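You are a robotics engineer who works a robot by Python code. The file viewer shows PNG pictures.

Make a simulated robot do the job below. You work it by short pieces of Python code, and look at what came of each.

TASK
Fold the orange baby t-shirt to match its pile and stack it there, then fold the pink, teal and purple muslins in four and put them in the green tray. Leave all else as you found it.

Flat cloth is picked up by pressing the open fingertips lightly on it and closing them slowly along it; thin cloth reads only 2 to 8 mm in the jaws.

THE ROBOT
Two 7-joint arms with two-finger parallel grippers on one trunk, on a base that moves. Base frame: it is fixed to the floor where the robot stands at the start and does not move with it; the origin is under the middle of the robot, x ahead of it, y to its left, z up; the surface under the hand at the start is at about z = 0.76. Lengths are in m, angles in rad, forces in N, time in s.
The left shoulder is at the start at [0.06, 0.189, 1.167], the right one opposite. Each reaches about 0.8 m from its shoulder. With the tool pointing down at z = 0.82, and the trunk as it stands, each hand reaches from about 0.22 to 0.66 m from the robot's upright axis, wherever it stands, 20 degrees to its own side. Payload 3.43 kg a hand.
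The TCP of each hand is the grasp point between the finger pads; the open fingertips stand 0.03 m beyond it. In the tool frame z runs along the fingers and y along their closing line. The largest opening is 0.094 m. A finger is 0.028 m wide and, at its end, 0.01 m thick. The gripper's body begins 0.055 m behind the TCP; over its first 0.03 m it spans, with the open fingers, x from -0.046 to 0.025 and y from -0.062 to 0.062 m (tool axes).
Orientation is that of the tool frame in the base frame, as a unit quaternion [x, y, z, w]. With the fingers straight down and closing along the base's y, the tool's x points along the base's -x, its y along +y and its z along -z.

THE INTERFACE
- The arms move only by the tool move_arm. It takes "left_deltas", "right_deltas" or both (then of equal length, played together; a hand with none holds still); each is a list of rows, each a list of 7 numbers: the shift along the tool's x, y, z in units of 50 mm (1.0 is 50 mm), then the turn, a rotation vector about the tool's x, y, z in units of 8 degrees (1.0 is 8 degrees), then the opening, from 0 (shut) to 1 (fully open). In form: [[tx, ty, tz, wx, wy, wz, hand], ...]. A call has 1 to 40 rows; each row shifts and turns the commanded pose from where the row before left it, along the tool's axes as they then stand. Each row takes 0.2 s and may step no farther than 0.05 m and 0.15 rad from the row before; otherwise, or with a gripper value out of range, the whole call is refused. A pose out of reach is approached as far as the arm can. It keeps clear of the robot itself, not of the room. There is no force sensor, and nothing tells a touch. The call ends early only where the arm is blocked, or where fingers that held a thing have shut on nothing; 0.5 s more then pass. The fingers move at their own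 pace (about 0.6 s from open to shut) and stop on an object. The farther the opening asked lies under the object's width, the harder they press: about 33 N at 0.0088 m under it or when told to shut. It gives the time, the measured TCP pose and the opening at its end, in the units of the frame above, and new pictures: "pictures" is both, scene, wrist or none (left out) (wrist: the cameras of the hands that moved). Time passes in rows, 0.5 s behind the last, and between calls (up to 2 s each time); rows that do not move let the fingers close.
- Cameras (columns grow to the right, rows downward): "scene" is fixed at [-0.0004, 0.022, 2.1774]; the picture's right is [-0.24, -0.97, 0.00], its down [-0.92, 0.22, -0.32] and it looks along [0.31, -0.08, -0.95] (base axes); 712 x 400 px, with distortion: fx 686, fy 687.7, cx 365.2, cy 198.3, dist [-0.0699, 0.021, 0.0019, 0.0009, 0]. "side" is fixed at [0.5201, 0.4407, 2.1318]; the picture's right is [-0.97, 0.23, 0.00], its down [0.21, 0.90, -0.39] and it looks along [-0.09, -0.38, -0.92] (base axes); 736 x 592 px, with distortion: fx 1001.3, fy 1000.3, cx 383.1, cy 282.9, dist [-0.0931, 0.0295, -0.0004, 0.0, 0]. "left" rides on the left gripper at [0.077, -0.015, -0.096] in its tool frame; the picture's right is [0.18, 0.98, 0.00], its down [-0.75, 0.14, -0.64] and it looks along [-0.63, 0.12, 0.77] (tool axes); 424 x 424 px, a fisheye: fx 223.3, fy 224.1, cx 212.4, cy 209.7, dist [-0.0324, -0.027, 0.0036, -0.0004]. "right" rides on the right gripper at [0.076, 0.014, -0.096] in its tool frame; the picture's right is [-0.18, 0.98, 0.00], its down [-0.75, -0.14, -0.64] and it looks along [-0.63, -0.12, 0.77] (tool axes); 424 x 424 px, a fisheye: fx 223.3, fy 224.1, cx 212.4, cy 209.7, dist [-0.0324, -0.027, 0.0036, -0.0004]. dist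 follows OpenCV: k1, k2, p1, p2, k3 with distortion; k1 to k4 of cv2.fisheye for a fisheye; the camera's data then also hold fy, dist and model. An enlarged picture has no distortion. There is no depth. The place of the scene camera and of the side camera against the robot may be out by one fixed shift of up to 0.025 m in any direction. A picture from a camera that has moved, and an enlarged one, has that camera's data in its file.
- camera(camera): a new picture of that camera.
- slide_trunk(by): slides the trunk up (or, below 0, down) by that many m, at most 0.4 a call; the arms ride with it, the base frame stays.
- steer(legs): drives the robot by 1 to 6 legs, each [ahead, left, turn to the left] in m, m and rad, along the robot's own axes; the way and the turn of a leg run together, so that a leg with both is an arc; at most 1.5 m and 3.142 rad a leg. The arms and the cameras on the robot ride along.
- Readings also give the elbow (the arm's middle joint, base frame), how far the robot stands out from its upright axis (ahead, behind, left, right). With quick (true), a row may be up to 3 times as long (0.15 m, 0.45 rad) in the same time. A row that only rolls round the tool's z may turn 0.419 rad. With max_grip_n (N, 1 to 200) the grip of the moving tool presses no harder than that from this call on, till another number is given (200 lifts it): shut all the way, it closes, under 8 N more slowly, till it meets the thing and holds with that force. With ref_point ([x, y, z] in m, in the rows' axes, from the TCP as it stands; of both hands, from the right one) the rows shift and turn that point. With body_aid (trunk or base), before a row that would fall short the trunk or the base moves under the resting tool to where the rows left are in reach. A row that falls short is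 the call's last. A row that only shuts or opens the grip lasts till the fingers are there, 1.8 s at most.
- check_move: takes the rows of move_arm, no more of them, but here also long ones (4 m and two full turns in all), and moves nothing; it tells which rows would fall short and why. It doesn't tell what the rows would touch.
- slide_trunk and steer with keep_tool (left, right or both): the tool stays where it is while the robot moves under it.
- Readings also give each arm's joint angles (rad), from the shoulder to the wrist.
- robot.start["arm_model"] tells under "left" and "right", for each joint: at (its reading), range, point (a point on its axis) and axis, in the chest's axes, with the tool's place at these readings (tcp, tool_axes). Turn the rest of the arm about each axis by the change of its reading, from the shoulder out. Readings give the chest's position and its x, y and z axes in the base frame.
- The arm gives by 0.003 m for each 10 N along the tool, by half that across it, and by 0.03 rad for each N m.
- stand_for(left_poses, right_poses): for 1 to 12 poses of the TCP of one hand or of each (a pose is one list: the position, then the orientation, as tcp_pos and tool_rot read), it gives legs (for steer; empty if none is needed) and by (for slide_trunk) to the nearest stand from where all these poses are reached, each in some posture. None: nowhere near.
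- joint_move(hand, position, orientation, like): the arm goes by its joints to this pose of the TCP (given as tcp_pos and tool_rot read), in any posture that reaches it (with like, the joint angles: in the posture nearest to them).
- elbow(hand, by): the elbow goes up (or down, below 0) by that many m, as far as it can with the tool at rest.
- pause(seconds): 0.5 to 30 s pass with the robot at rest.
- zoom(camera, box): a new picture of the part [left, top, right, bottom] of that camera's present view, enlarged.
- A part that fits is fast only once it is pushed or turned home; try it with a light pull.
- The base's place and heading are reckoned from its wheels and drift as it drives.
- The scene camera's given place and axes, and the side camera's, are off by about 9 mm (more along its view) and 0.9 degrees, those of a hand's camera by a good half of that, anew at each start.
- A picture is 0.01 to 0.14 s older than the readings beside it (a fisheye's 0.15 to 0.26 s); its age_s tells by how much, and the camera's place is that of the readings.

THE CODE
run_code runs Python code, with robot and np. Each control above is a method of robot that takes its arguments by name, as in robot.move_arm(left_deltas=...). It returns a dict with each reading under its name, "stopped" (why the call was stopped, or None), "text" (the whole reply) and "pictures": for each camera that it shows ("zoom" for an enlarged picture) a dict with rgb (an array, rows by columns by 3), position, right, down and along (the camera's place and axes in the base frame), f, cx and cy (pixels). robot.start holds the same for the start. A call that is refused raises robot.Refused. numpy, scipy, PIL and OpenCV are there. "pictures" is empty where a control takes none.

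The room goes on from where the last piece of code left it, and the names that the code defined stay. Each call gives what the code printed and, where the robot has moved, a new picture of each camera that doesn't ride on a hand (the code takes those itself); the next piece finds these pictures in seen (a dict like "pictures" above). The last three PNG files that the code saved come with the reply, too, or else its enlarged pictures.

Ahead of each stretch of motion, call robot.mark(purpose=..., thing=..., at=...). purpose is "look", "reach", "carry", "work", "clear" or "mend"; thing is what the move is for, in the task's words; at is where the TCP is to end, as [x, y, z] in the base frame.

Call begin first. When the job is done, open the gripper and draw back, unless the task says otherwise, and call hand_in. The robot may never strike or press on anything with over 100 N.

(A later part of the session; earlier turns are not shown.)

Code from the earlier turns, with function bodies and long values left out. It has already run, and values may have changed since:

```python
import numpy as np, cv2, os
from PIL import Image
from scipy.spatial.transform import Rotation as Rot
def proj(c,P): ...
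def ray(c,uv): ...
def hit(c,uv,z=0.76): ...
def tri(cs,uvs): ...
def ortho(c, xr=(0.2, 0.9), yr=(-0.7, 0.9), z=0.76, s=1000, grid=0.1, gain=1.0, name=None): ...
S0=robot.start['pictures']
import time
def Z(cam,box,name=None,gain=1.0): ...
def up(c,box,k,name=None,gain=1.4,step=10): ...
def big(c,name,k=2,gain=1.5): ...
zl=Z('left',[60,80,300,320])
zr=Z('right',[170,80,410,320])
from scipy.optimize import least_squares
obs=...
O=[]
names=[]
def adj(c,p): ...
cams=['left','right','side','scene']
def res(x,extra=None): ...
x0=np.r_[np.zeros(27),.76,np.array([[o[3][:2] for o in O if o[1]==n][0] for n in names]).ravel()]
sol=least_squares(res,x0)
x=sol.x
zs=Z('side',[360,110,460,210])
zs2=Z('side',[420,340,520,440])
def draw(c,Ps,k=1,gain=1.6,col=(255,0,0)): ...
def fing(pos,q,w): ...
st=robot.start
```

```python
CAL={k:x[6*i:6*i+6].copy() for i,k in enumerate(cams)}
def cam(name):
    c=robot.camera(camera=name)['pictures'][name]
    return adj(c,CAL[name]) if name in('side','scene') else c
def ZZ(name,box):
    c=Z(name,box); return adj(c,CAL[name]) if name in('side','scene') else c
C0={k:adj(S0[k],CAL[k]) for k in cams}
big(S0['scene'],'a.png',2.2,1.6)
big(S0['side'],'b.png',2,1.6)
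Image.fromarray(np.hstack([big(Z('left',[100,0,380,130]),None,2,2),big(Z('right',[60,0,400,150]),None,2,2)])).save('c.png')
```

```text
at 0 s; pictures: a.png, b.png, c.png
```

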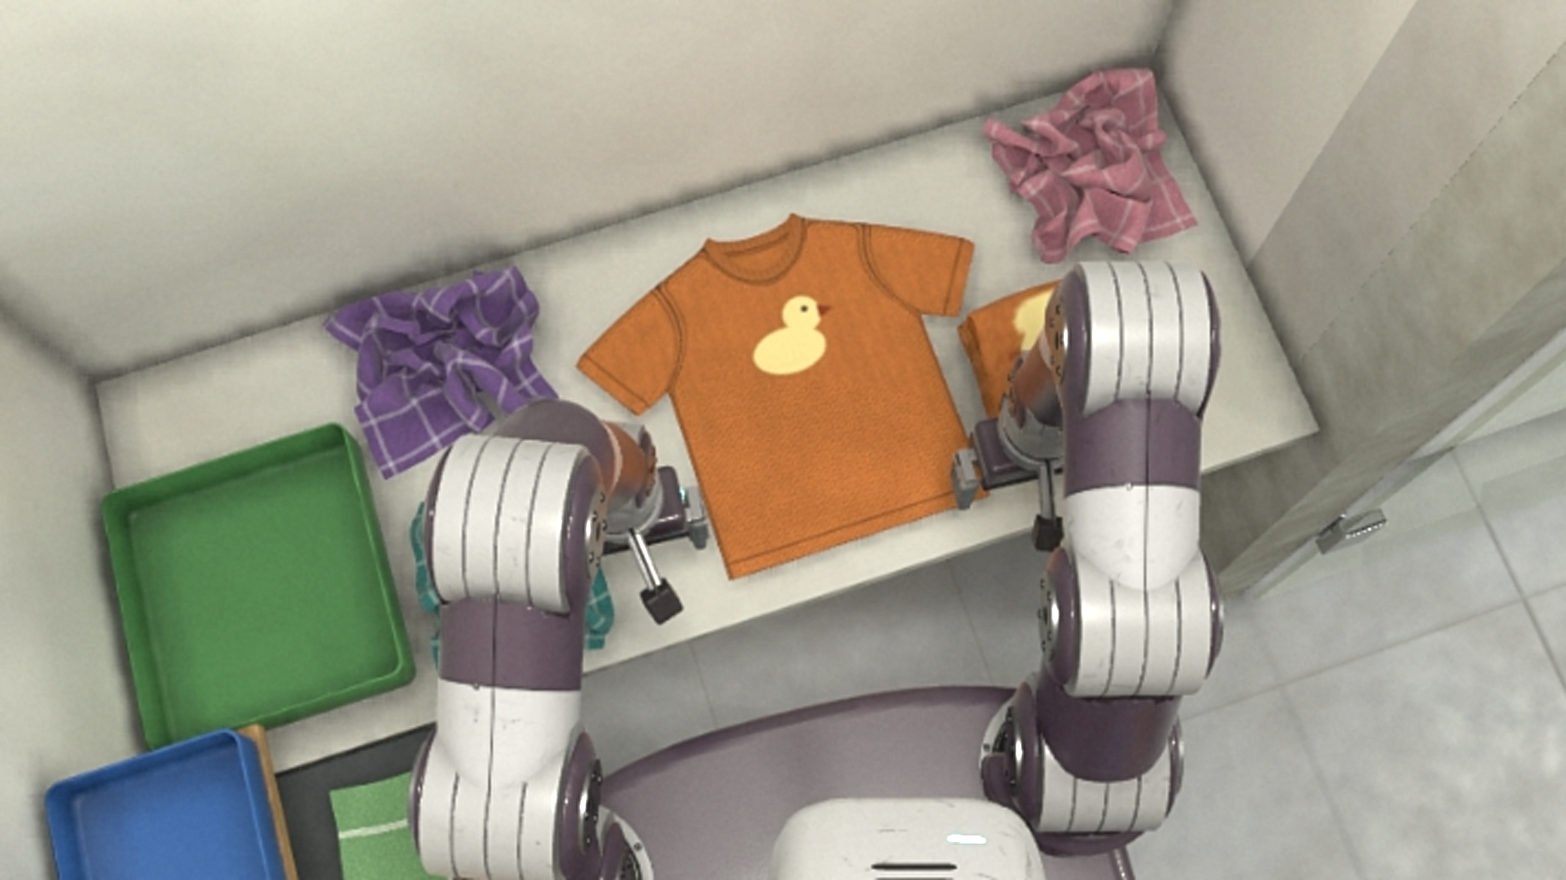

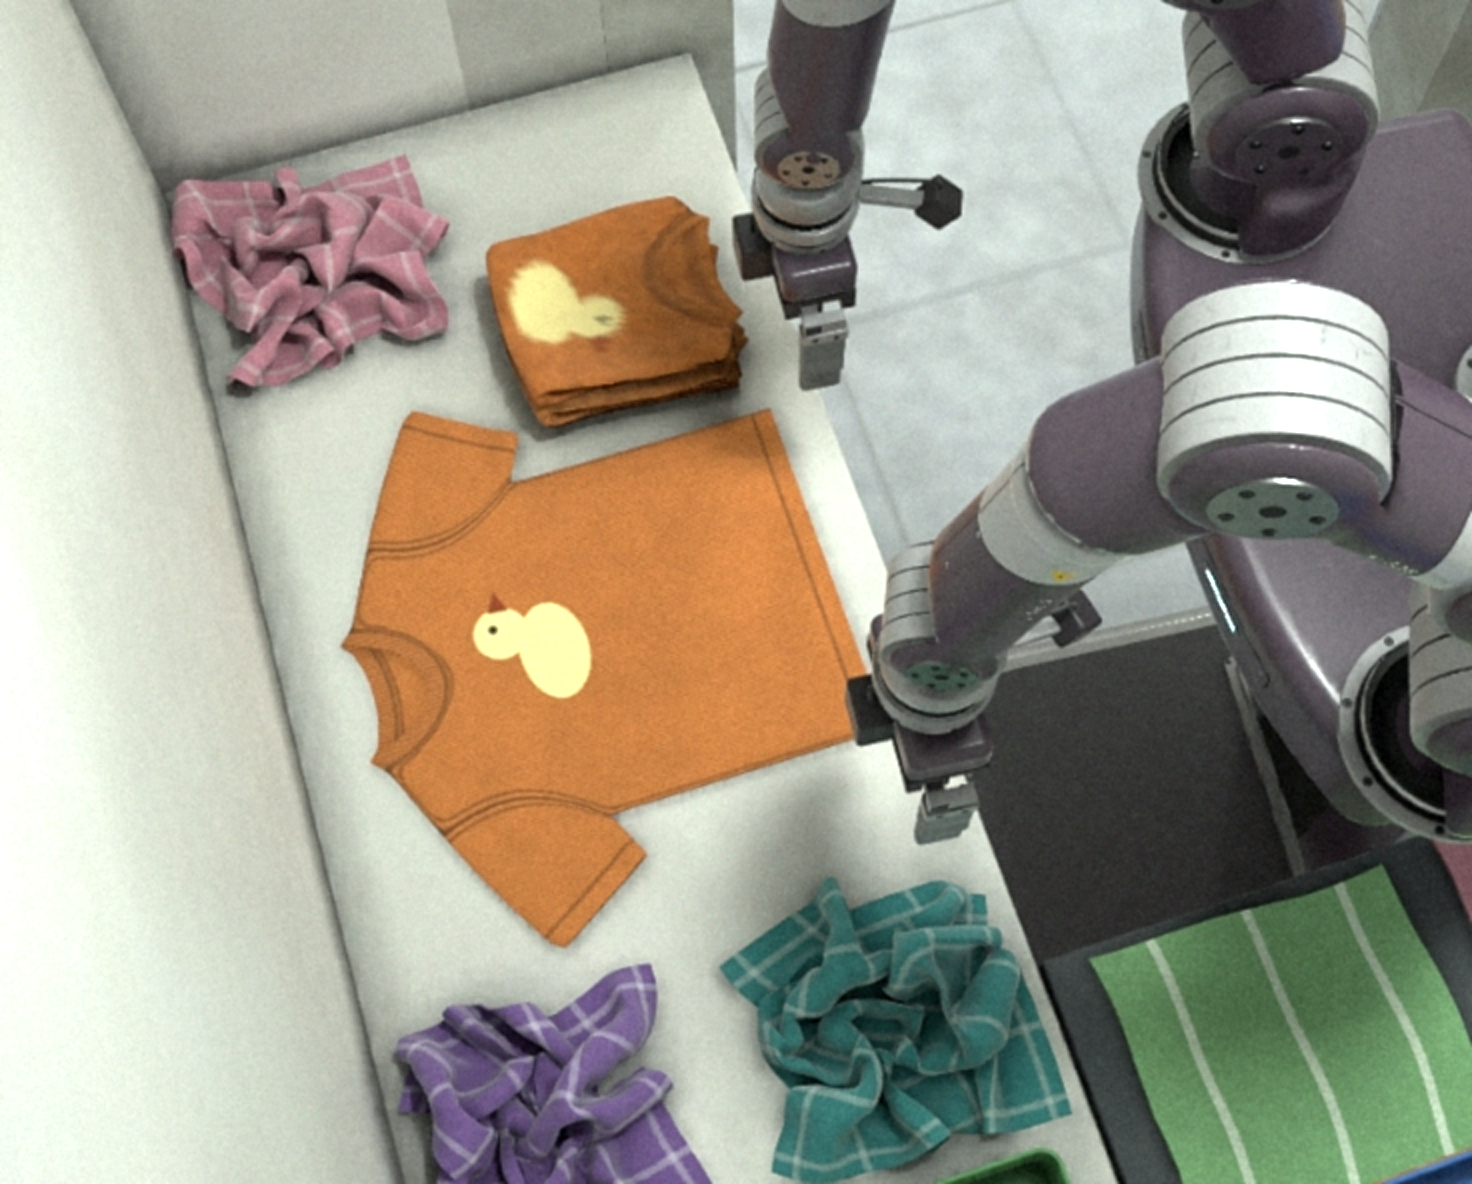

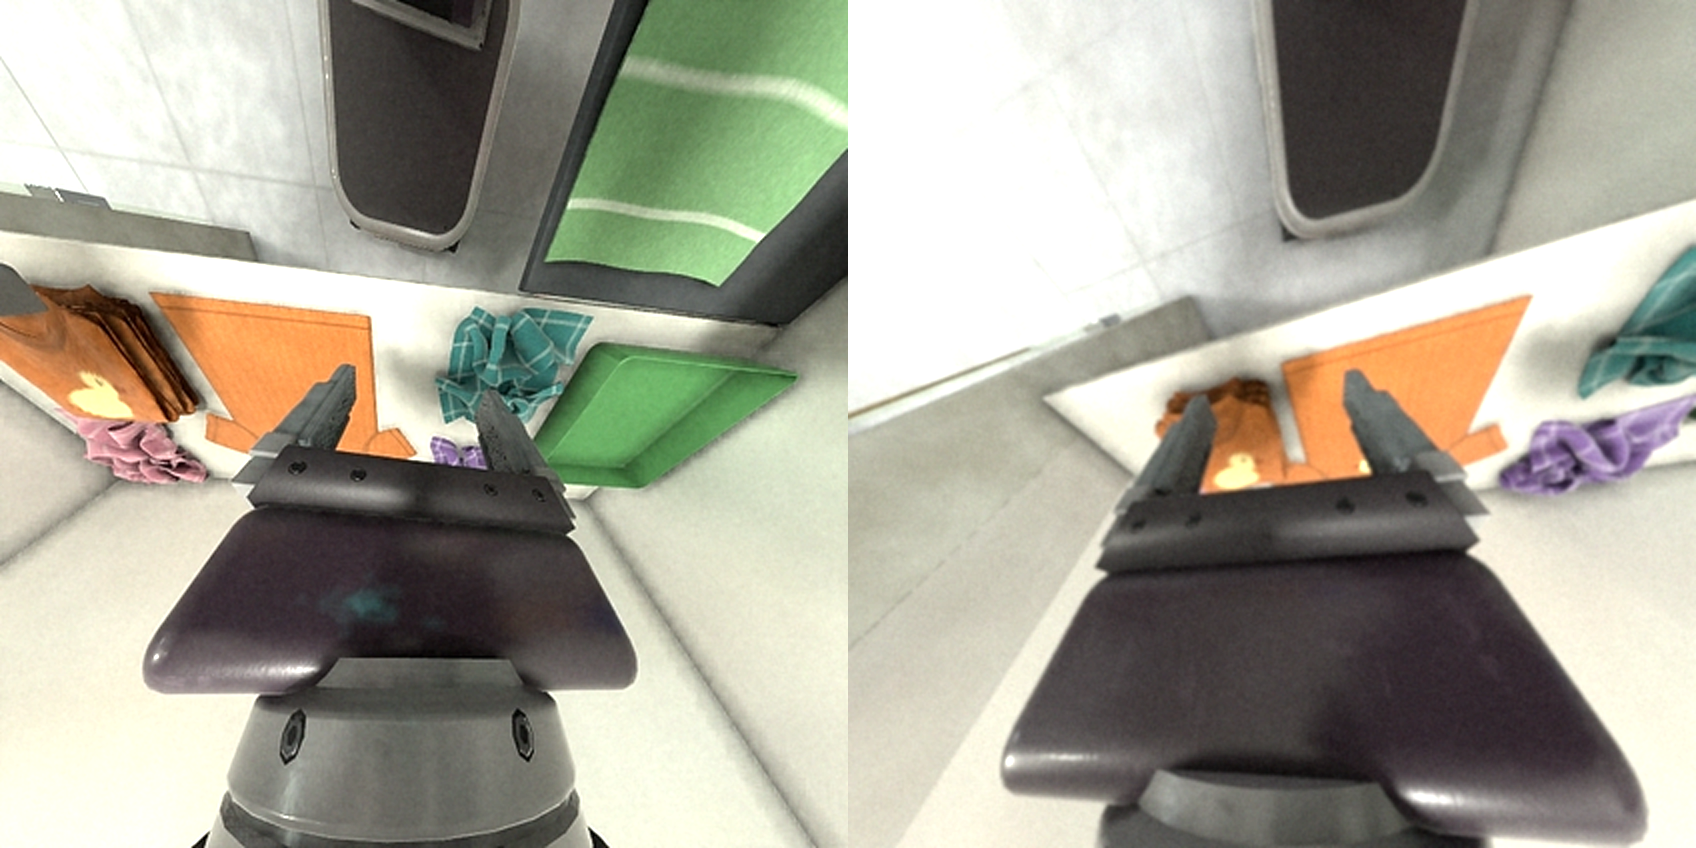

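```python
TH=np.radians(5.2);ZT=0.762
RT=Rot.from_euler('z',TH).as_matrix()
def B(p): return np.asarray(p,float)@RT.T      # table -> base
def T(p): return np.asarray(p,float)@RT        # base -> table
def tcam(c):
    c=dict(c)
    for k in('position','right','down','along'): c[k]=T(c[k])
    return c
def view(camname,ur,vr,z=None,s=2500,grid=0.05,gain=1.5,name=None,marks=None):
    z=ZT+0.002 if z is None else z
    base=C0[camname] if camname in('side','scene') else cam(camname)
    P=B([[u,v,z] for u in ur for v in vr]);uv=proj(base,P);H,W=base['rgb'].shape[:2]
    l,t=np.maximum(uv.min(0)-4,0);r,b=np.minimum(uv.max(0)+4,[W,H])
    # widen to the picture's own aspect so that the whole box is shown
    w,h=r-l,b-t;k=max(w/W,h/H);cx,cy=(l+r)/2,(t+b)/2
    cx=np.clip(cx,k*W/2,W-k*W/2);cy=np.clip(cy,k*H/2,H-k*H/2)
    c=ZZ(camname,[max(cx-k*W/2,0),max(cy-k*H/2,0),min(cx+k*W/2,W),min(cy+k*H/2,H)])
    im=ortho(tcam(c),ur,vr,z,s,grid,gain)
    if marks is not None:
        for m in marks: cv2.circle(im,(int((vr[1]-m[1])*s),int((ur[1]-m[0])*s)),3,(255,0,0),-1)
    if name: Image.fromarray(im).save(name)
    return im,c
im,c=view('side',(0.27,0.77),(-0.40,0.12),name='a.png',s=2000)
# pile height
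zs=ZZ('side',[230,85,385,225]); zr=adj(Z('right',[90,150,240,290]),CAL['right']); zc=ZZ('scene',[425,110,505,190])
Image.fromarray(np.hstack([big(zs,None,1,1.6)[:589],cv2.resize(big(zr,None,1,2),(589,589))])).save('b.png')
big(zc,'c.png',1.5,1.5)
```

```text
at 0 s; pictures: a.png, b.png, c.png
```

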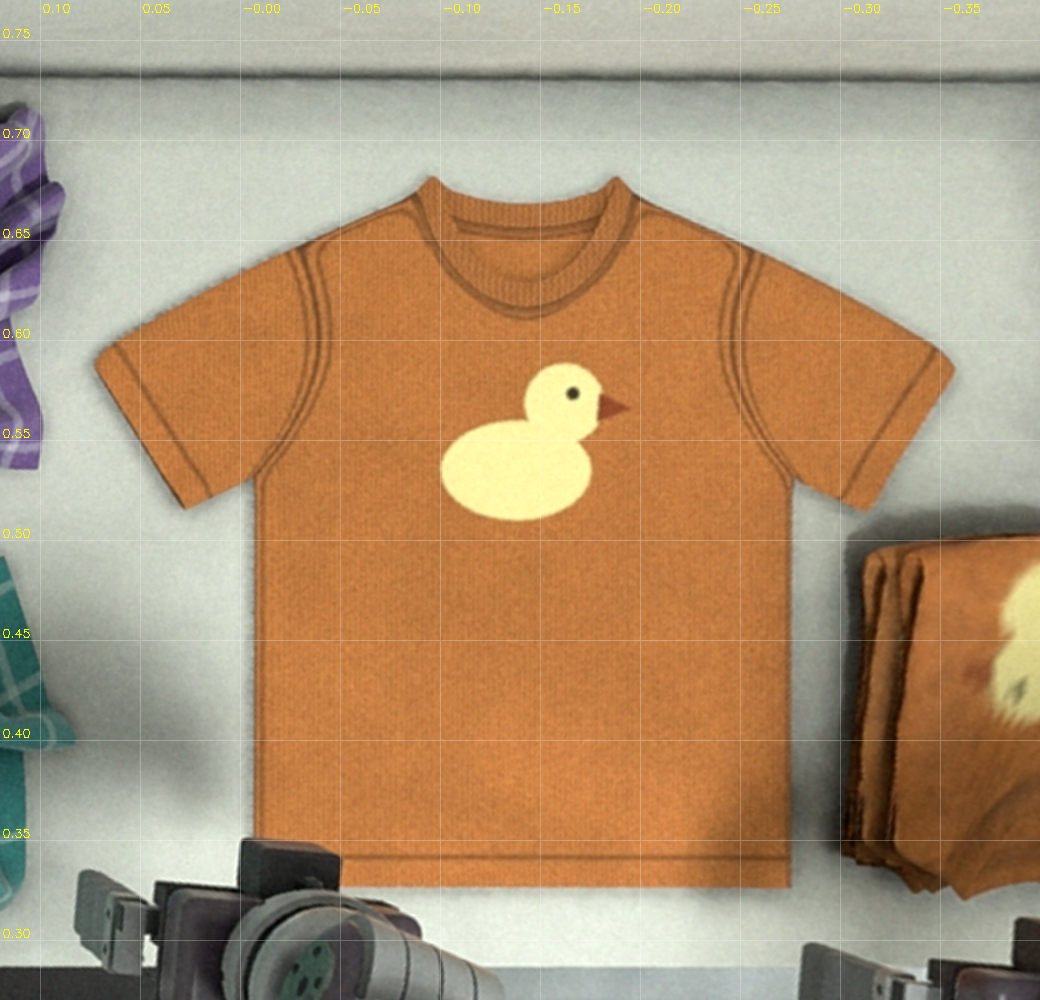

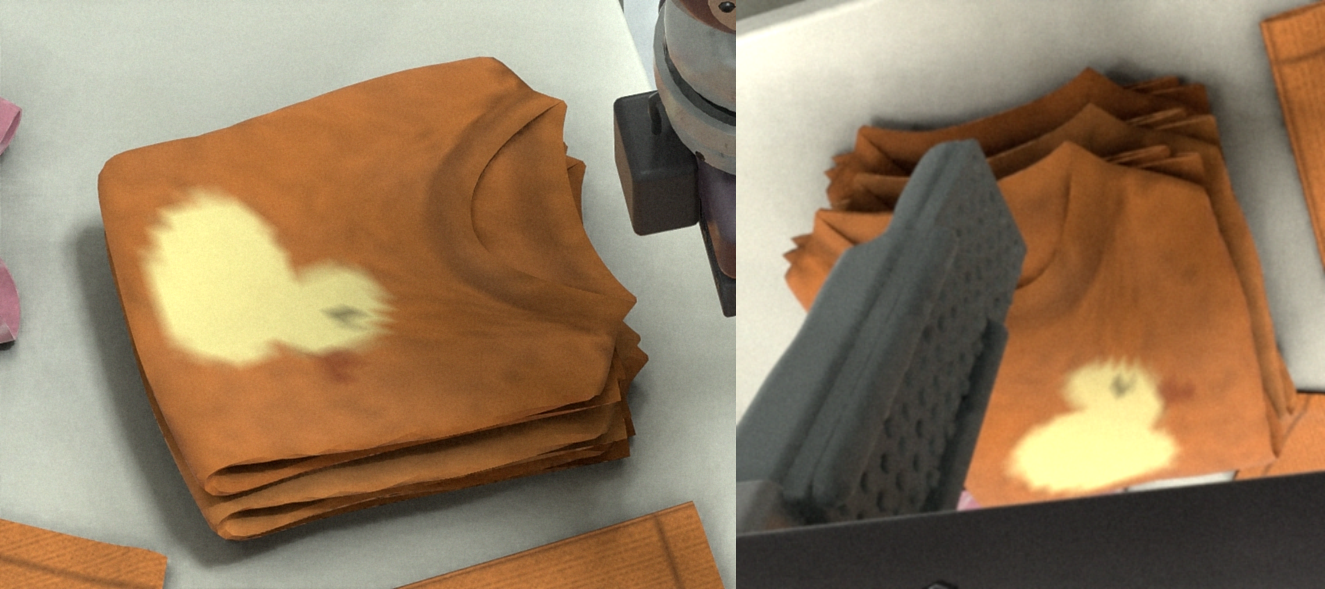

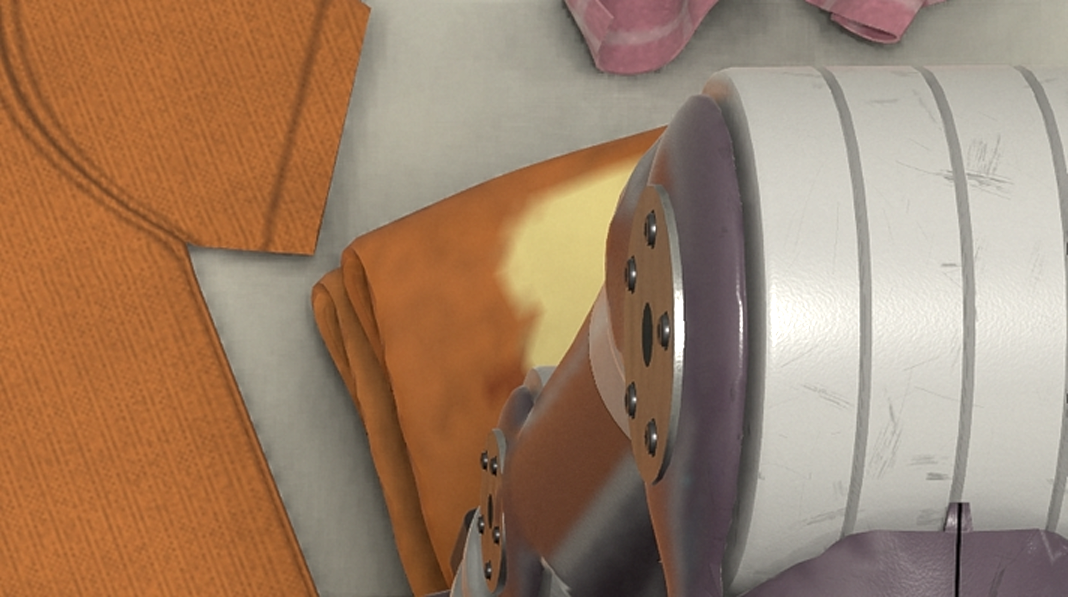

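```python
def r2(u,v): return ((u-736+.5)*424/589-.5,(v+.5)*424/589-.5)
for n,a,b in [('eye',(343,316),r2(1121,384)),('collar tip L',(637,300),r2(1066,141)),('collar tip R',(566,103),r2(817,209)),('shoulder L',(603,394),r2(1205,188)),('far L',(212,470),r2(1272,450)),('beak',(338,368),r2(1177,388))]:
    P,e=tri([zs,zr],[a,b]);print(n,T(P),e)
P,e=tri([zs,zc],[(207,478),(345/1.5,252/1.5)]);print('farL',T(P),e)
im,c=view('side',(0.28,0.56),(-0.52,-0.26),z=0.81,name='a.png',s=3000,grid=0.02)
im1,c=view('side',(0.52,0.78),(-0.66,-0.38),s=3000,z=.77)
im2,c=view('side',(0.26,0.52),(0.04,0.32),s=3000,z=.77)
Image.fromarray(np.hstack([im1,im2])).save('b.png')
im,c=view('scene',(0.15,0.78),(0.04,0.70),name='c.png',s=1600)
```

```text
eye [ 0.43   -0.3565  0.8196] [np.float64(0.0001586684497415523), np.float64(0.00015866844974155587)]
collar tip L [ 0.3279 -0.3342  0.8148] [np.float64(0.0010541502332783574), np.float64(0.0010541502332783103)]
collar tip R [ 0.3278 -0.4171  0.8188] [np.float64(0.00011114516982981732), np.float64(0.00011114516982997434)]
shoulder L [ 0.3519 -0.2989  0.8197] [np.float64(0.0009046263105969162), np.float64(0.0009046263105969944)]
far L [ 0.4907 -0.3126  0.8168] [np.float64(0.0006212328132848005), np.float64(0.0006212328132848612)]
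beak [ 0.4376 -0.3367  0.82  ] [np.float64(0.00012680853040021578), np.float64(0.00012680853040030493)]
farL [ 0.4926 -0.3104  0.8154] [np.float64(0.0011485790201296135), np.float64(0.0011485790201297779)]
at 0 s; pictures: a.png, b.png, c.png
```

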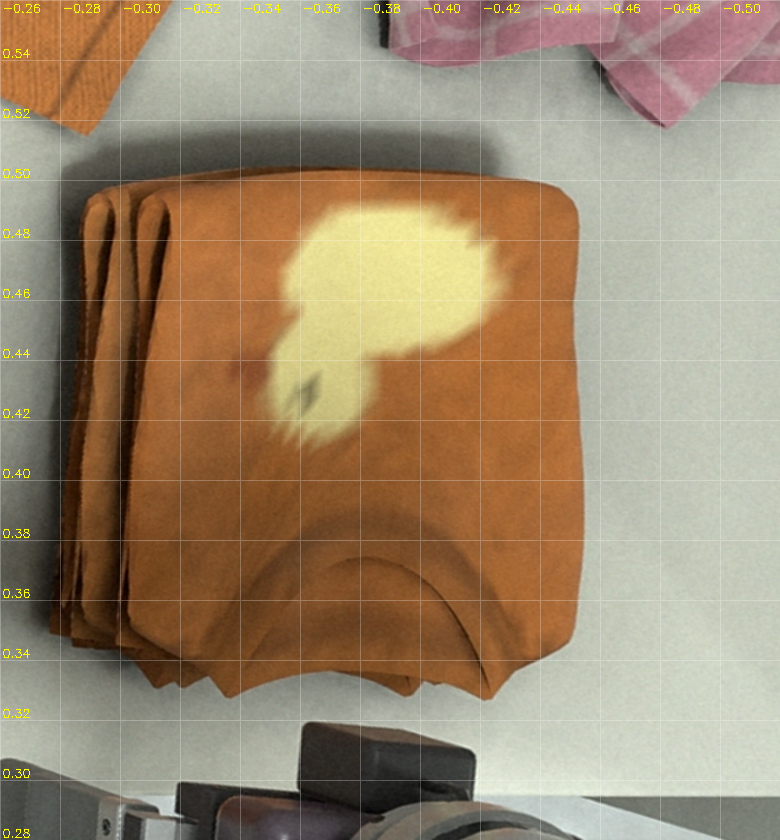

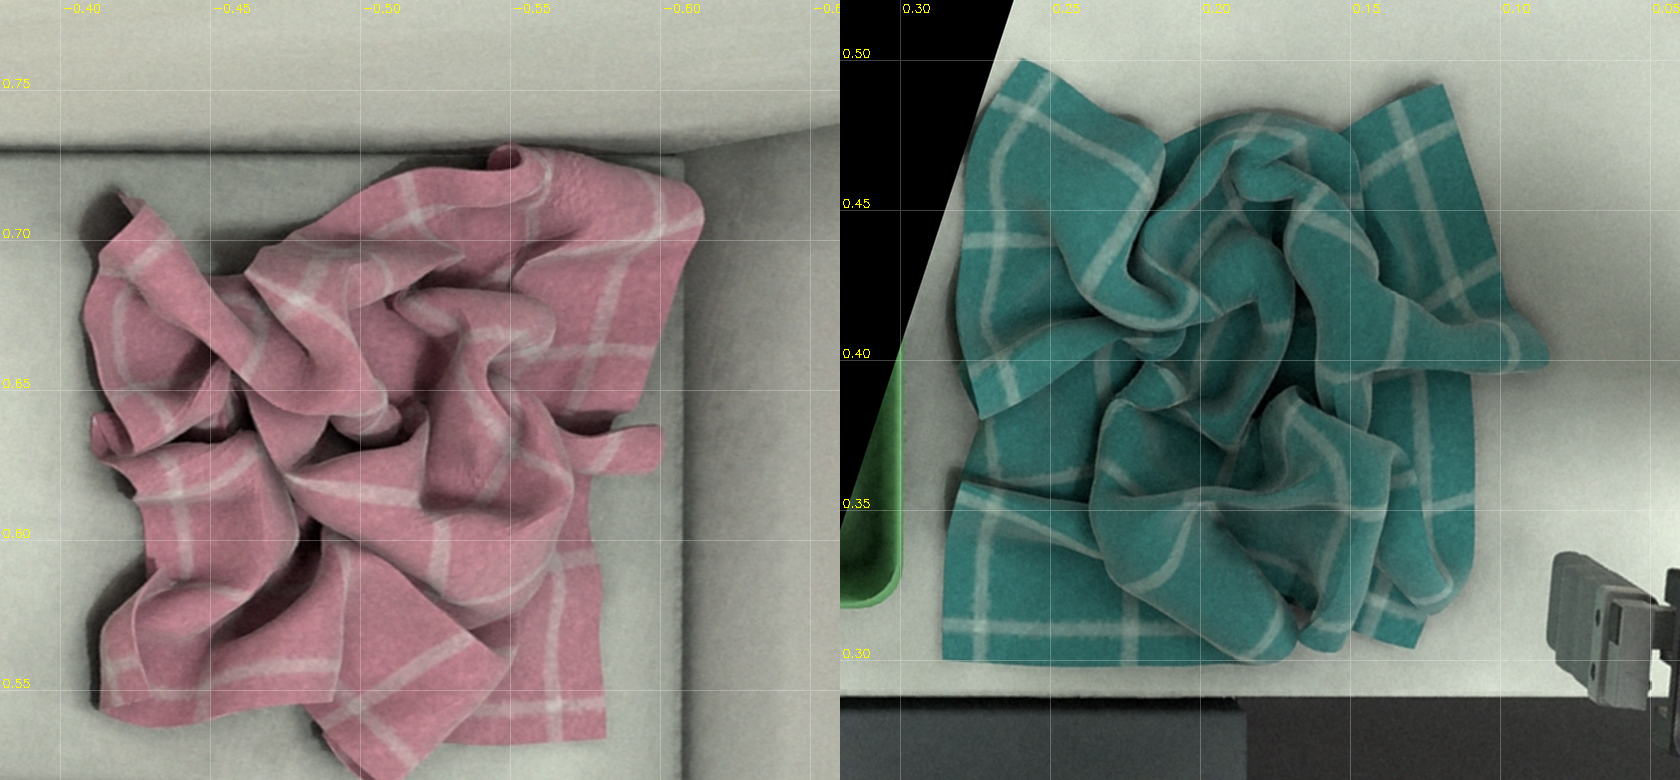

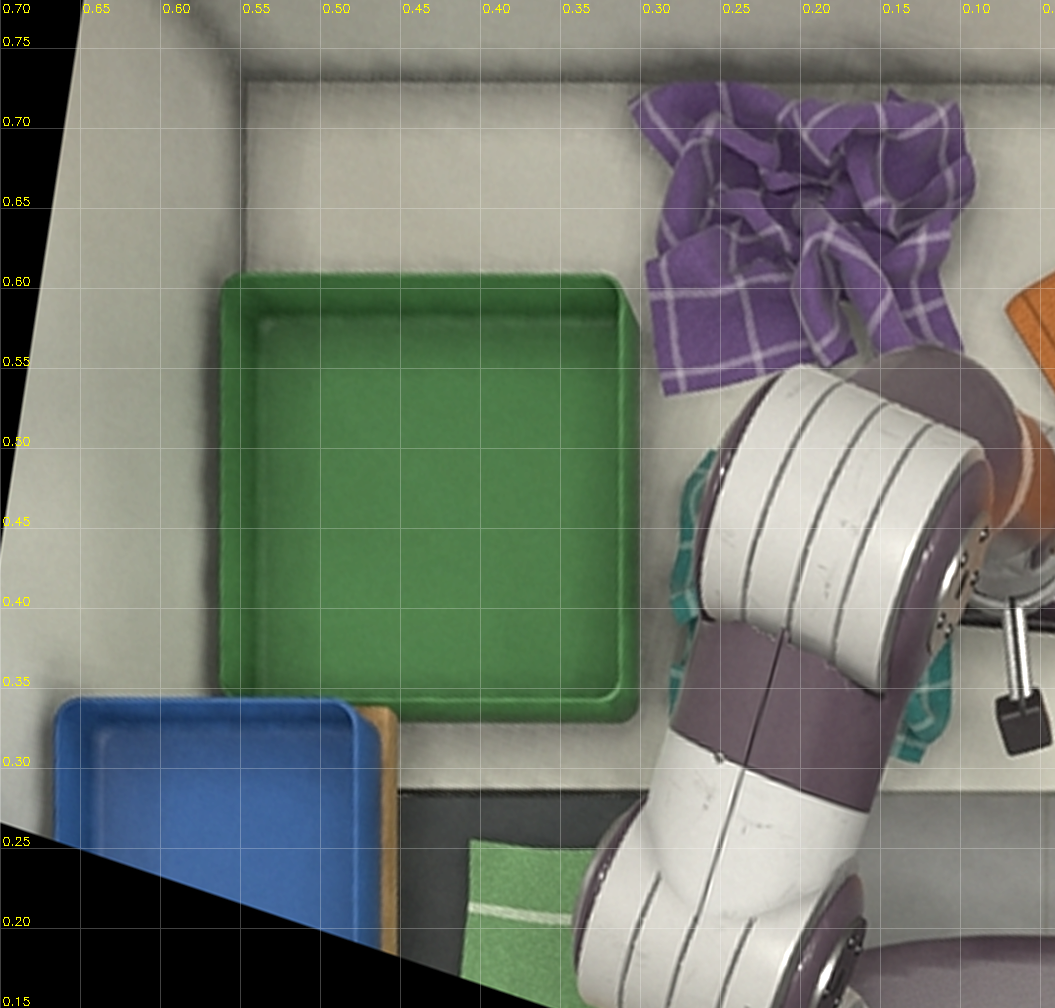

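```python
from scipy.spatial.transform import Slerp
from scipy.interpolate import PchipInterpolator
R0=np.diag([-1.,1,-1]); WMAX=0.094
def ori(yaw=0,lu=0,lv=0):
    # yaw about the vertical (deg); lu, lv: lean of the wrist toward +u, +v (deg)
    return Rot.from_rotvec(np.radians([-lv,lu,0])).as_matrix()@Rot.from_euler('z',yaw,degrees=True).as_matrix()@R0
def K(u,v,h,yaw=0,lu=0,lv=0,w=0.04): return np.array([u,v,h,yaw,lu,lv,w],float)   # fingertip place, h above the table
OFF={'left':np.zeros(3),'right':np.zeros(3)}   # told minus true, table axes
def pose(hand,k):
    R=ori(*k[3:6]);p=np.array([k[0],k[1],ZT+k[2]])+OFF[hand]-0.03*R[:,2]
    return B(p),RT@R
def unpose(hand,p,R,w):
    R=RT.T@R;tip=T(p)+0.03*R[:,2]-OFF[hand]
    up_=-R[:,2];ax=np.cross([0,0,1],up_);s=np.linalg.norm(ax);rv=ax/s*np.arctan2(s,up_[2]) if s>1e-9 else np.zeros(3)
    M=Rot.from_rotvec(rv).as_matrix().T@R@R0
    return np.array([tip[0],tip[1],tip[2]-ZT,np.degrees(np.arctan2(M[1,0],M[0,0])),np.degrees(rv[1]),-np.degrees(rv[0]),w])
def meas(r,h): return unpose(h,np.array(r[h+'_tcp_pos']),Rot.from_quat(r[h+'_tool_rot']).as_matrix(),r[h+'_grip_width'])
LAST=robot.start
CUR={h:meas(LAST,h) for h in('left','right')}
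def torows(poses,ws):
    rows=[]
    for (p0,Ra),(p1,Rb),w in zip(poses[:-1],poses[1:],ws):
        rows.append([*(Ra.T@(p1-p0)/0.05),*(Rot.from_matrix(Ra.T@Rb).as_rotvec()/np.radians(8)),float(np.clip(w/WMAX,0,1))])
    return [[float(a) for a in r] for r in rows]
def sample(keys,step=0.04,rstep=0.13,n=None,smooth=True):
    # keys: {hand:[K,...]} of equal length, starting from CUR
    KK={h:np.array([CUR[h]]+list(k)) for h,k in keys.items()};m=len(next(iter(KK.values())))-1
    steps=np.broadcast_to(step,(m,));ns=[]
    for i in range(m):
        c=1
        for h,k in KK.items():
            (pa,Ra),(pb,Rb)=pose(h,k[i]),pose(h,k[i+1])
            c=max(c,np.ceil(np.linalg.norm(pb-pa)/steps[i]-1e-6),np.ceil(Rot.from_matrix(Ra.T@Rb).magnitude()/rstep-1e-6))
        ns.append(int(c if n is None or not n[i] else max(c,n[i])))
    while True:
        t=np.r_[0,np.cumsum(ns)];tt=np.arange(t[-1]+1)
        out={h:(PchipInterpolator(t,k)(tt) if smooth and m>1 else np.stack([np.interp(tt,t,k[:,j]) for j in range(7)],1)) for h,k in KK.items()}
        bad=None
        for h,s in out.items():
            r=np.array(torows([pose(h,k) for k in s],s[1:,6]))
            b=np.where((np.linalg.norm(r[:,:3],axis=1)>0.98)|(np.linalg.norm(r[:,3:6],axis=1)>1.05))[0]
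            if len(b): bad=b[0]
        if bad is None: return out
        ns[np.searchsorted(t,bad,side='right')-1]+=1
def chk(keys,base=None,**kw):
    out=sample(keys,**kw);a={}
    for h,s in out.items():
        ps=[pose(h,k) for k in s]
        a[h+'_deltas']=torows(ps,s[1:,6])[:40]
    r=robot.check_move(**a);print(len(s)-1,'rows:',r['text']);return r
def chk_base(keys,bu,bv,bh):
    # as if the robot stood at table (bu,bv), heading bh deg from the table's u axis
    Rb=Rot.from_euler('z',TH+np.radians(bh)).as_matrix();pb=B([bu,bv,0])
    x,y,hd=LAST['robot x, y, heading'];Rn=Rot.from_euler('z',hd).as_matrix();pn=np.array([x,y,0]);a={}
    for h,ks in keys.items():
        ps=[pose(h,CUR[h])]+[(pn+Rn@Rb.T@(pose(h,k)[0]-pb),Rn@Rb.T@pose(h,k)[1]) for k in ks]
        a[h+'_deltas']=torows(ps,[k[6] for k in ks])
    r=robot.check_move(**a);print((bu,bv,bh),r['text']);return r
print(CUR)
Lk=[K(.643,-.217,.10),K(.643,-.217,0),K(.643,-.23,.15,w=0),K(.643,-.25,.29,w=0),K(.643,-.11,.15,0,0,10,0),K(.643,.04,.01,0,0,25,0)]
Rk=[k-np.array([.3,0,0,0,0,0,0]) for k in Lk]
for b in [(0.08,-0.05,-5),(0.08,-0.05,-15),(0.10,-0.10,0),(0.08,-0.10,-10)]:
    r=chk_base({'left':Lk,'right':Rk},*b)
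print(r.keys())
```

```text
{'left': array([ 0.3417,  0.0625,  0.1616, -4.7416,  0.3425, -0.0298,  0.094 ]), 'right': array([ 0.3024, -0.2791,  0.1183, -4.9708,  0.4464, -0.1548,  0.094 ])}
(0.08, -0.05, -5) left hand would fall short: row 1, 2, 3, 4, 5 (row 1: joint 6 at its end (1 is at the shoulder); short by 0.044 m and 0.017 rad; another posture of the arm reaches the last pose; with body_aid the robot looks for a place from which the rows are in reach)
right hand would fall short: row 5, 6 (row 5: the arm would meet the robot's body; short by 0.018 m and 0.017 rad; another posture of the arm reaches the last pose; with body_aid the robot looks for a place from which the rows are in reach)
(0.08, -0.05, -15) left hand would fall short: row 2, 3, 4, 5 (row 2: joint 6 at its end (1 is at the shoulder); short by 0.1 m and 0.0 rad; another posture of the arm reaches the last pose; with body_aid the robot looks for a place from which the rows are in reach)
right hand would fall short: row 5, 6 (row 5: the arm would meet the robot's body; short by 0.015 m and 0.017 rad; no clear posture reaches the last pose from here; it does with the base 0.0 m ahead and 0.1 to the left; it does with the tool turned by [0.14, 0.209, -0.07] rad about the base axes; with body_aid the robot looks for a place from which the rows are in reach)
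(0.1, -0.1, 0) left hand would fall short: row 1, 2, 3, 4, 5 (row 1: joint 6 at its end (1 is at the shoulder); short by 0.014 m and 0.0 rad; another posture of the arm reaches the last pose; with body_aid the robot looks for a place from which the rows are in reach)
right hand would fall short: row 1, 2, 3, 4, 5, 6 (row 1: the arm would meet the robot's body; short by 0.044 m and 0.0 rad; another posture of the arm reaches the last pose; with body_aid the robot looks for a place from which the rows are in reach)
(0.08, -0.1, -10) left hand would fall short: row 3, 4, 5 (row 3: joint 6 at its end (1 is at the shoulder); short by 0.038 m and 0.0 rad; another posture of the arm reaches the last pose; with body_aid the robot looks for a place from which the rows are in reach)
right hand would fall short: row 5, 6 (row 5: the arm would meet the robot's body; short by 0.028 m and 0.017 rad; another posture of the arm reaches the last pose; with body_aid the robot looks for a place from which the rows are in reach)
dict_keys(['stopped', 'text', 'left hand would fall short', 'right hand would fall short', 'pictures'])
at 0 s; pictures: scene, side
```

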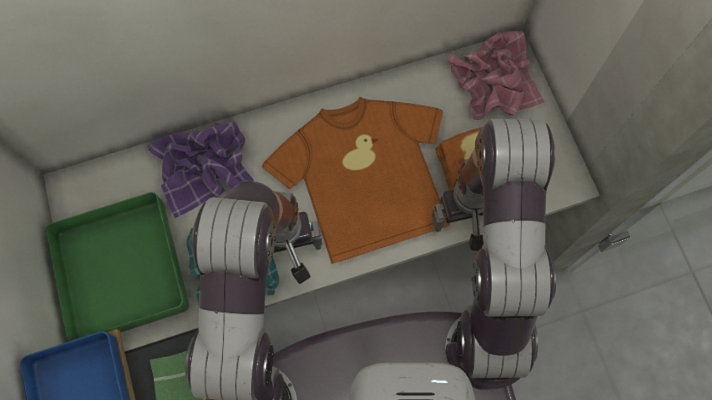

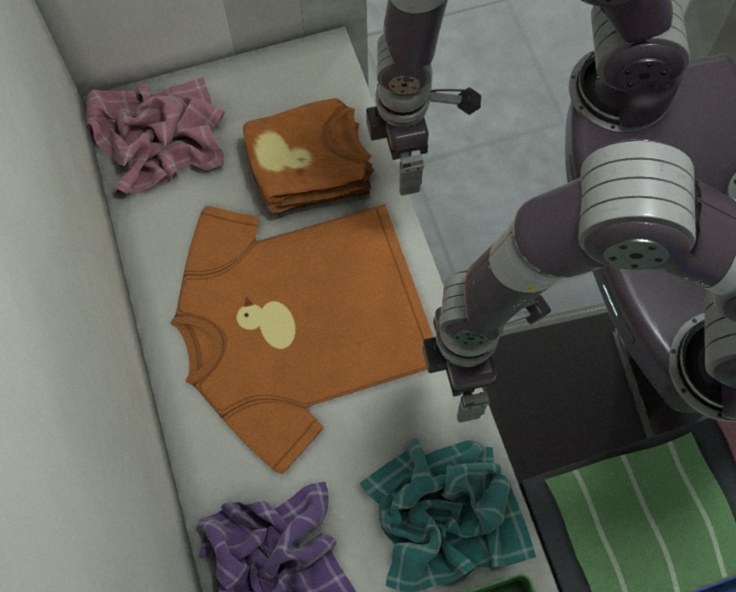

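```python
def chk_base(keys,bu,bv,bh,dz=0,pr=True):
    Rb=Rot.from_euler('z',TH+np.radians(bh)).as_matrix();pb=B([bu,bv,dz])
    x,y,hd=LAST['robot x, y, heading'];Rn=Rot.from_euler('z',hd).as_matrix();pn=np.array([x,y,0]);a={}
    for h,ks in keys.items():
        ps=[pose(h,CUR[h])]+[(pn+Rn@Rb.T@(pose(h,k)[0]-pb),Rn@Rb.T@pose(h,k)[1]) for k in ks]
        a[h+'_deltas']=torows(ps,[k[6] for k in ks])
    r=robot.check_move(**a)
    if pr: print((bu,bv,bh,dz),' | '.join(l.split('; another')[0].split('; no clear')[0].split('; with body')[0] for l in r['text'].split('\n')))
    return r
Lk=[K(.635,-.217,.08,0,-8,0),K(.635,-.217,0),K(.635,-.25,.14,0,-12,10,w=0),K(.635,-.32,.28,0,-25,20,w=0),K(.645,-.17,.15,0,-15,15,0),K(.65,-.03,.01,0,-5,20,0)]
Rk=[K(.35,-.217,.08),K(.35,-.217,0),K(.35,-.25,.14,w=0),K(.35,-.32,.28,w=0),K(.36,-.17,.15,0,5,5,0),K(.365,-.03,.01,0,10,15,0)]
t0=time.time()
for dz in (0,0.06):
  for b in [(0.08,-0.10,-10),(0.06,-0.12,-15),(0.07,-0.08,-15),(0.10,-0.12,-3),(0.08,-0.14,-7)]:
    r=chk_base({'left':Lk,'right':Rk},*b,dz=dz)
print(time.time()-t0)
```

```text
(0.08, -0.1, -10, 0) every row is in reach
(0.06, -0.12, -15, 0) every row is in reach
(0.07, -0.08, -15, 0) every row is in reach
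(0.1, -0.12, -3, 0) right hand would fall short: row 1, 2, 3, 4, 5, 6 (row 1: the arm would meet the robot's body; short by 0.032 m and 0.0 rad
(0.08, -0.14, -7, 0) every row is in reach
(0.08, -0.1, -10, 0.06) every row is in reach
(0.06, -0.12, -15, 0.06) every row is in reach
(0.07, -0.08, -15, 0.06) every row is in reach
(0.1, -0.12, -3, 0.06) right hand would fall short: row 3, 4, 5, 6 (row 3: the arm would meet the robot's body; short by 0.017 m and 0.0 rad
(0.08, -0.14, -7, 0.06) every row is in reach
10.85953974723816
at 0 s; pictures: scene, side
```

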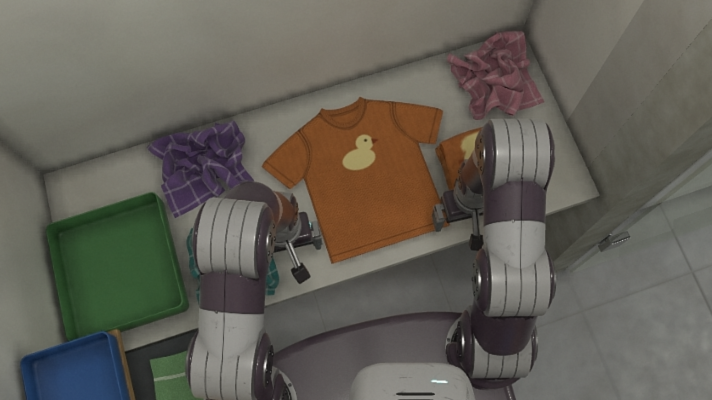

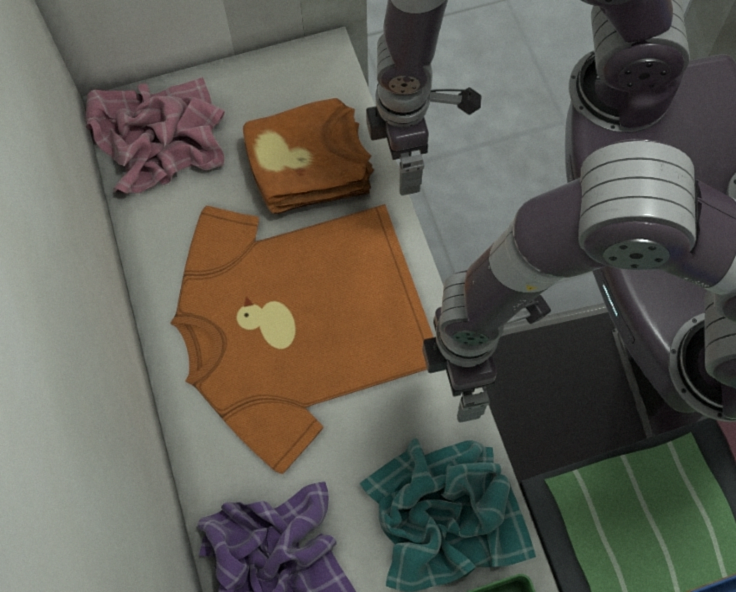

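```python
L1=[K(.637,-.217,.08,0,-8,0),K(.637,-.217,0),K(.637,-.25,.14,0,-12,10,w=0),K(.637,-.32,.28,0,-25,20,w=0),K(.637,-.17,.15,0,-15,15,0),K(.637,-.03,.01,0,-5,25,0)]
R1=[K(.347,-.217,.08),K(.347,-.217,0),K(.347,-.25,.14,w=0),K(.35,-.32,.28,w=0),K(.35,-.17,.15,0,5,5,0),K(.35,-.03,.01,0,10,25,0)]
L2=[K(.575,-.30,.06,0,-5),K(.575,-.30,0),K(.575,-.18,.12,0,-5),K(.575,-.05,.015,0,0,15)]
R2=[K(.345,-.23,.06),K(.345,-.23,0),K(.345,-.18,.05),K(.345,-.125,.015,0,0,15)]
L3=[K(.645,-.05,.06,0,-5),K(.645,-.05,0),K(.5,-.05,.15,0,0),K(.345,-.05,.02,0,0,0),K(.345,-.2,.24),K(.5,-.32,.23),K(.35,-.32,.07)]
R3=[k-np.array([0,.115,0,0,0,0,0]) for k in L3]
for k in L3: k[5]=8
for k in R3: k[5]=-8
for b in [(0.08,-0.14,-7),(0.085,-0.14,-5.2),(0.075,-0.16,-5.2),(0.075,-0.15,-8)]:
    for L,R in((L1,R1),(L2,R2),(L3,R3)): r=chk_base({'left':L,'right':R},*b)
```

```text
(0.08, -0.14, -7, 0) right hand would fall short: row 6 (row 6: joint 6 at its end (1 is at the shoulder); short by 0.005 m and 0.017 rad
(0.08, -0.14, -7, 0) left hand would fall short: row 2 (row 2: the arm would meet the other arm; short by 0.041 m and 0.052 rad
(0.08, -0.14, -7, 0) left hand would fall short: row 5, 6 (row 5: the arm would meet the robot's body; short by 0.211 m and 0.0 rad
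(0.085, -0.14, -5.2, 0) every row is in reach
(0.085, -0.14, -5.2, 0) every row is in reach
(0.085, -0.14, -5.2, 0) left hand would fall short: row 5, 6, 7 (row 5: the arm would meet the robot's body; short by 0.214 m and 0.0 rad | right hand would fall short: row 5 (row 5: the arm would meet the robot's body; short by 0.202 m and 0.0 rad
(0.075, -0.16, -5.2, 0) right hand would fall short: row 6 (row 6: joint 6 at its end (1 is at the shoulder); short by 0.018 m and 0.035 rad
(0.075, -0.16, -5.2, 0) left hand would fall short: row 1 (row 1: the arm would meet the other arm; short by 0.036 m and 0.017 rad
(0.075, -0.16, -5.2, 0) left hand would fall short: row 5, 6 (row 5: the arm would meet the robot's body; short by 0.204 m and 0.0 rad
(0.075, -0.15, -8, 0) right hand would fall short: row 6 (row 6: joint 6 at its end (1 is at the shoulder); short by 0.017 m and 0.035 rad
(0.075, -0.15, -8, 0) left hand would fall short: row 2 (row 2: the arm would meet the other arm; short by 0.052 m and 0.07 rad
(0.075, -0.15, -8, 0) left hand would fall short: row 5, 6 (row 5: the arm would meet the robot's body; short by 0.208 m and 0.0 rad
at 0 s; pictures: scene, side
```

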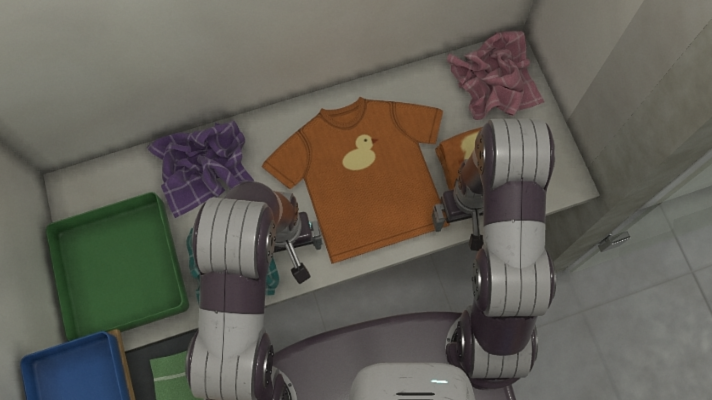

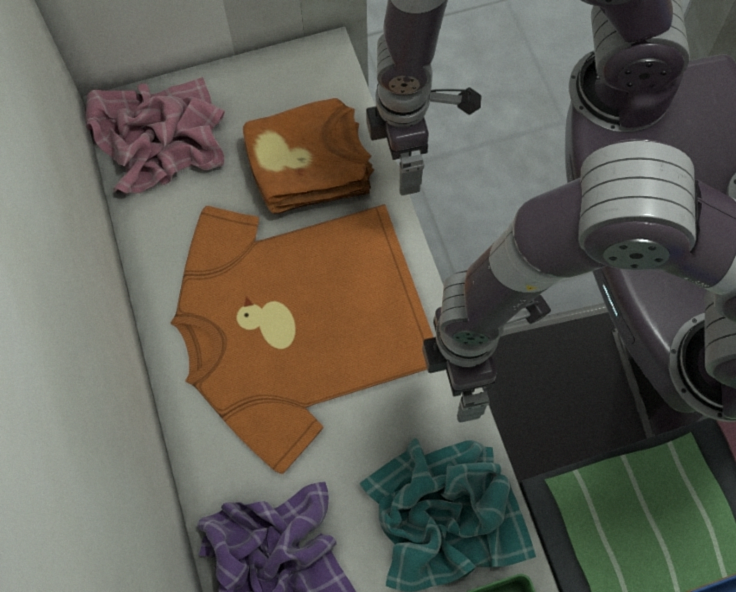

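```python
def sync(r):
    global LAST
    LAST=r
    for h in('left','right'): CUR[h]=meas(r,h)
def go(keys,pictures='none',grip=None,pr=True,**kw):
    global LAST
    out=sample(keys,**kw);rows={h:torows([pose(h,k) for k in s],s[1:,6]) for h,s in out.items()}
    N=len(next(iter(rows.values())))
    for i in range(0,N,40):
        a={h+'_deltas':v[i:i+40] for h,v in rows.items()}
        if grip: a['max_grip_n']=grip
        if pictures!='none' and i+40>=N: a['pictures']=pictures
        r=robot.move_arm(**a);LAST=r
        if r['stopped']:
            print('STOPPED',r['text']);sync(r);return r
    for h,s in out.items():
        CUR[h]=s[-1].copy();m=meas(r,h)
        if pr: print(h,N,'rows; meas',m,'err mm',np.round((m-CUR[h])[:3]*1000,1))
    return r
def mark(p,thing,k,hand='left'): robot.mark(purpose=p,thing=thing,at=[float(a) for a in pose(hand,k)[0]])
robot.mark(purpose='reach',thing='orange baby t-shirt',at=[0.43,-0.03,0.95])
r=robot.steer(legs=[[0.097,-0.125,0.0]]);print(r['text']);sync(r);print(CUR)
```

```text
t: 2.0
left_tcp_pos: [0.4332, -0.0334, 0.954]
left_tool_rot: [-0.005, 1.0, 0.001, -0.003]
left_grip_width: 0.094
left_joint angles: [-0.335, 0.267, 0.515, 2.061, 0.003, 0.302, 0.34]
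left_elbow: [0.3272, 0.004, 1.4079]
right_tcp_pos: [0.4258, -0.377, 0.9109]
right_tool_rot: [-0.002, 1.0, 0.001, -0.004]
right_grip_width: 0.094
right_joint angles: [0.229, 0.403, 0.517, 2.11, 0.0, 0.12, -0.232]
right_elbow: [0.363, -0.363, 1.3819]
trunk travel left (down, up): [-0.739, 0.251]
robot x, y, heading: [0.0999, -0.1222, 0.001]
stands out: [0.39, 0.25, 0.27, 0.31]
chest position: [0.1003, -0.127, 1.1664]
chest axes: [[1.0, 0.001, -0.0012], [-0.001, 1.0, 0.0003], [0.0012, -0.0003, 1.0]]
{'left': array([ 0.4282, -0.0724,  0.162 , -4.627 ,  0.3327, -0.1436,  0.094 ]), 'right': array([ 0.3896, -0.414 ,  0.1189, -4.9708,  0.4464, -0.1548,  0.094 ])}
at 2 s; pictures: scene, side
```

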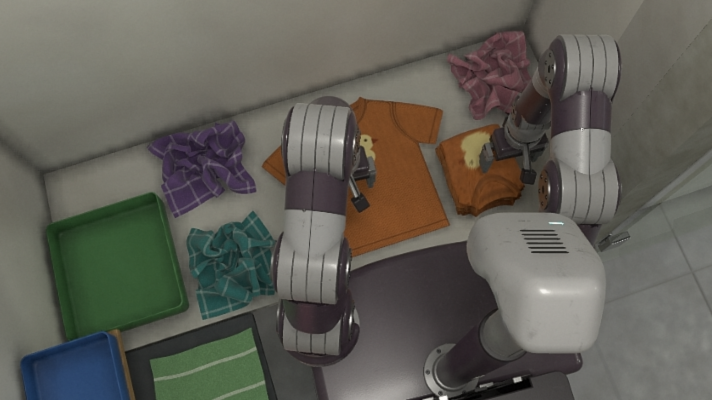

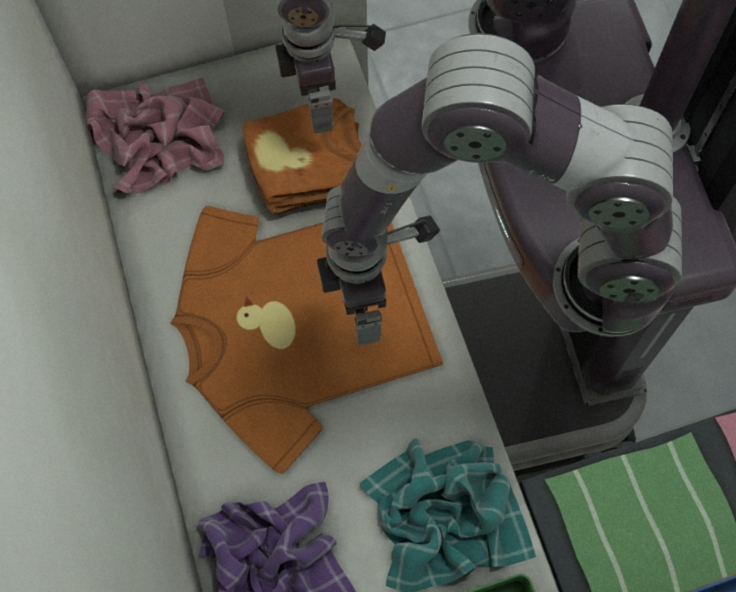

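```python
keys={'left':[K(.57,-.17,.10,-1,-3,0,.06),K(.637,-.217,.02,0,-2,0,.04)],'right':[K(.36,-.27,.10,-1,0,0,.06),K(.347,-.217,.02,0,0,0,.04)]}
r=chk(keys)
if 'every row' in r['text']:
    mark('reach','orange baby t-shirt',keys['left'][-1])
    r=go(keys,pictures='wrist');print(r['text'])
    def wr(r=None,name='w.png',k=2,gain=1.6,hands=('left','right')):
        Image.fromarray(np.hstack([big(r['pictures'][h] if r else cam(h),None,k,gain) for h in hands])).save(name)
    wr(r)
    ims=[]
    for h,u in(('left',.637),('right',.347)):
        ims.append(ortho(tcam(r['pictures'][h]),(u-.1,u+.08),(-.32,-.11),ZT+.003,3500,0.02,1.6))
    Image.fromarray(np.hstack(ims)).save('a.png')
```

```text
8 rows: every row is in reach
left 8 rows; meas [ 0.6373 -0.2167  0.0194 -0.2707 -1.9513 -0.0215  0.0402] err mm [ 0.3  0.3 -0.6]
right 8 rows; meas [ 0.3465 -0.2175  0.02   -0.1562  0.1091 -0.1198  0.0402] err mm [-0.5 -0.5  0. ]
t: 4.5
left_tcp_pos: [0.6533, -0.1582, 0.8114]
left_tool_rot: [-0.043, 0.999, 0.001, 0.017]
left_grip_width: 0.0402
left_joint angles: [-0.428, 1.463, -0.138, 1.045, -0.024, 0.742, 0.531]
left_elbow: [0.4499, -0.07, 1.1871]
right_tcp_pos: [0.3649, -0.1853, 0.812]
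right_tool_rot: [-0.044, 0.999, 0.001, -0.001]
right_grip_width: 0.0402
right_joint angles: [-0.565, 0.22, 1.347, 1.524, 0.026, 0.051, 0.454]
right_elbow: [0.3221, -0.2108, 1.286]
left joints allow a turn about the tool's z of: [3.491, -2.443]
right joints allow a turn about the tool's z of: [5.236, -6.283]
trunk travel left (down, up): [-0.737, 0.253]
robot x, y, heading: [0.0998, -0.1221, 0.001]
stands out: [0.6, 0.25, 0.28, 0.28]
chest position: [0.1011, -0.127, 1.1645]
chest axes: [[1.0, 0.001, -0.0019], [-0.001, 1.0, 0.0003], [0.0019, -0.0003, 1.0]]
Traceback (most recent call last):
  File "code13", line 13, in <module>
    Image.fromarray(np.hstack(ims)).save('a.png')
                    ~~~~~~~~~^^^^^
ValueError: all the input array dimensions except for the concatenation axis must match exactly, but along dimension 0, the array at index 0 has size 629 and the array at index 1 has size 630
at 4 s; pictures: scene, side, w.png
```

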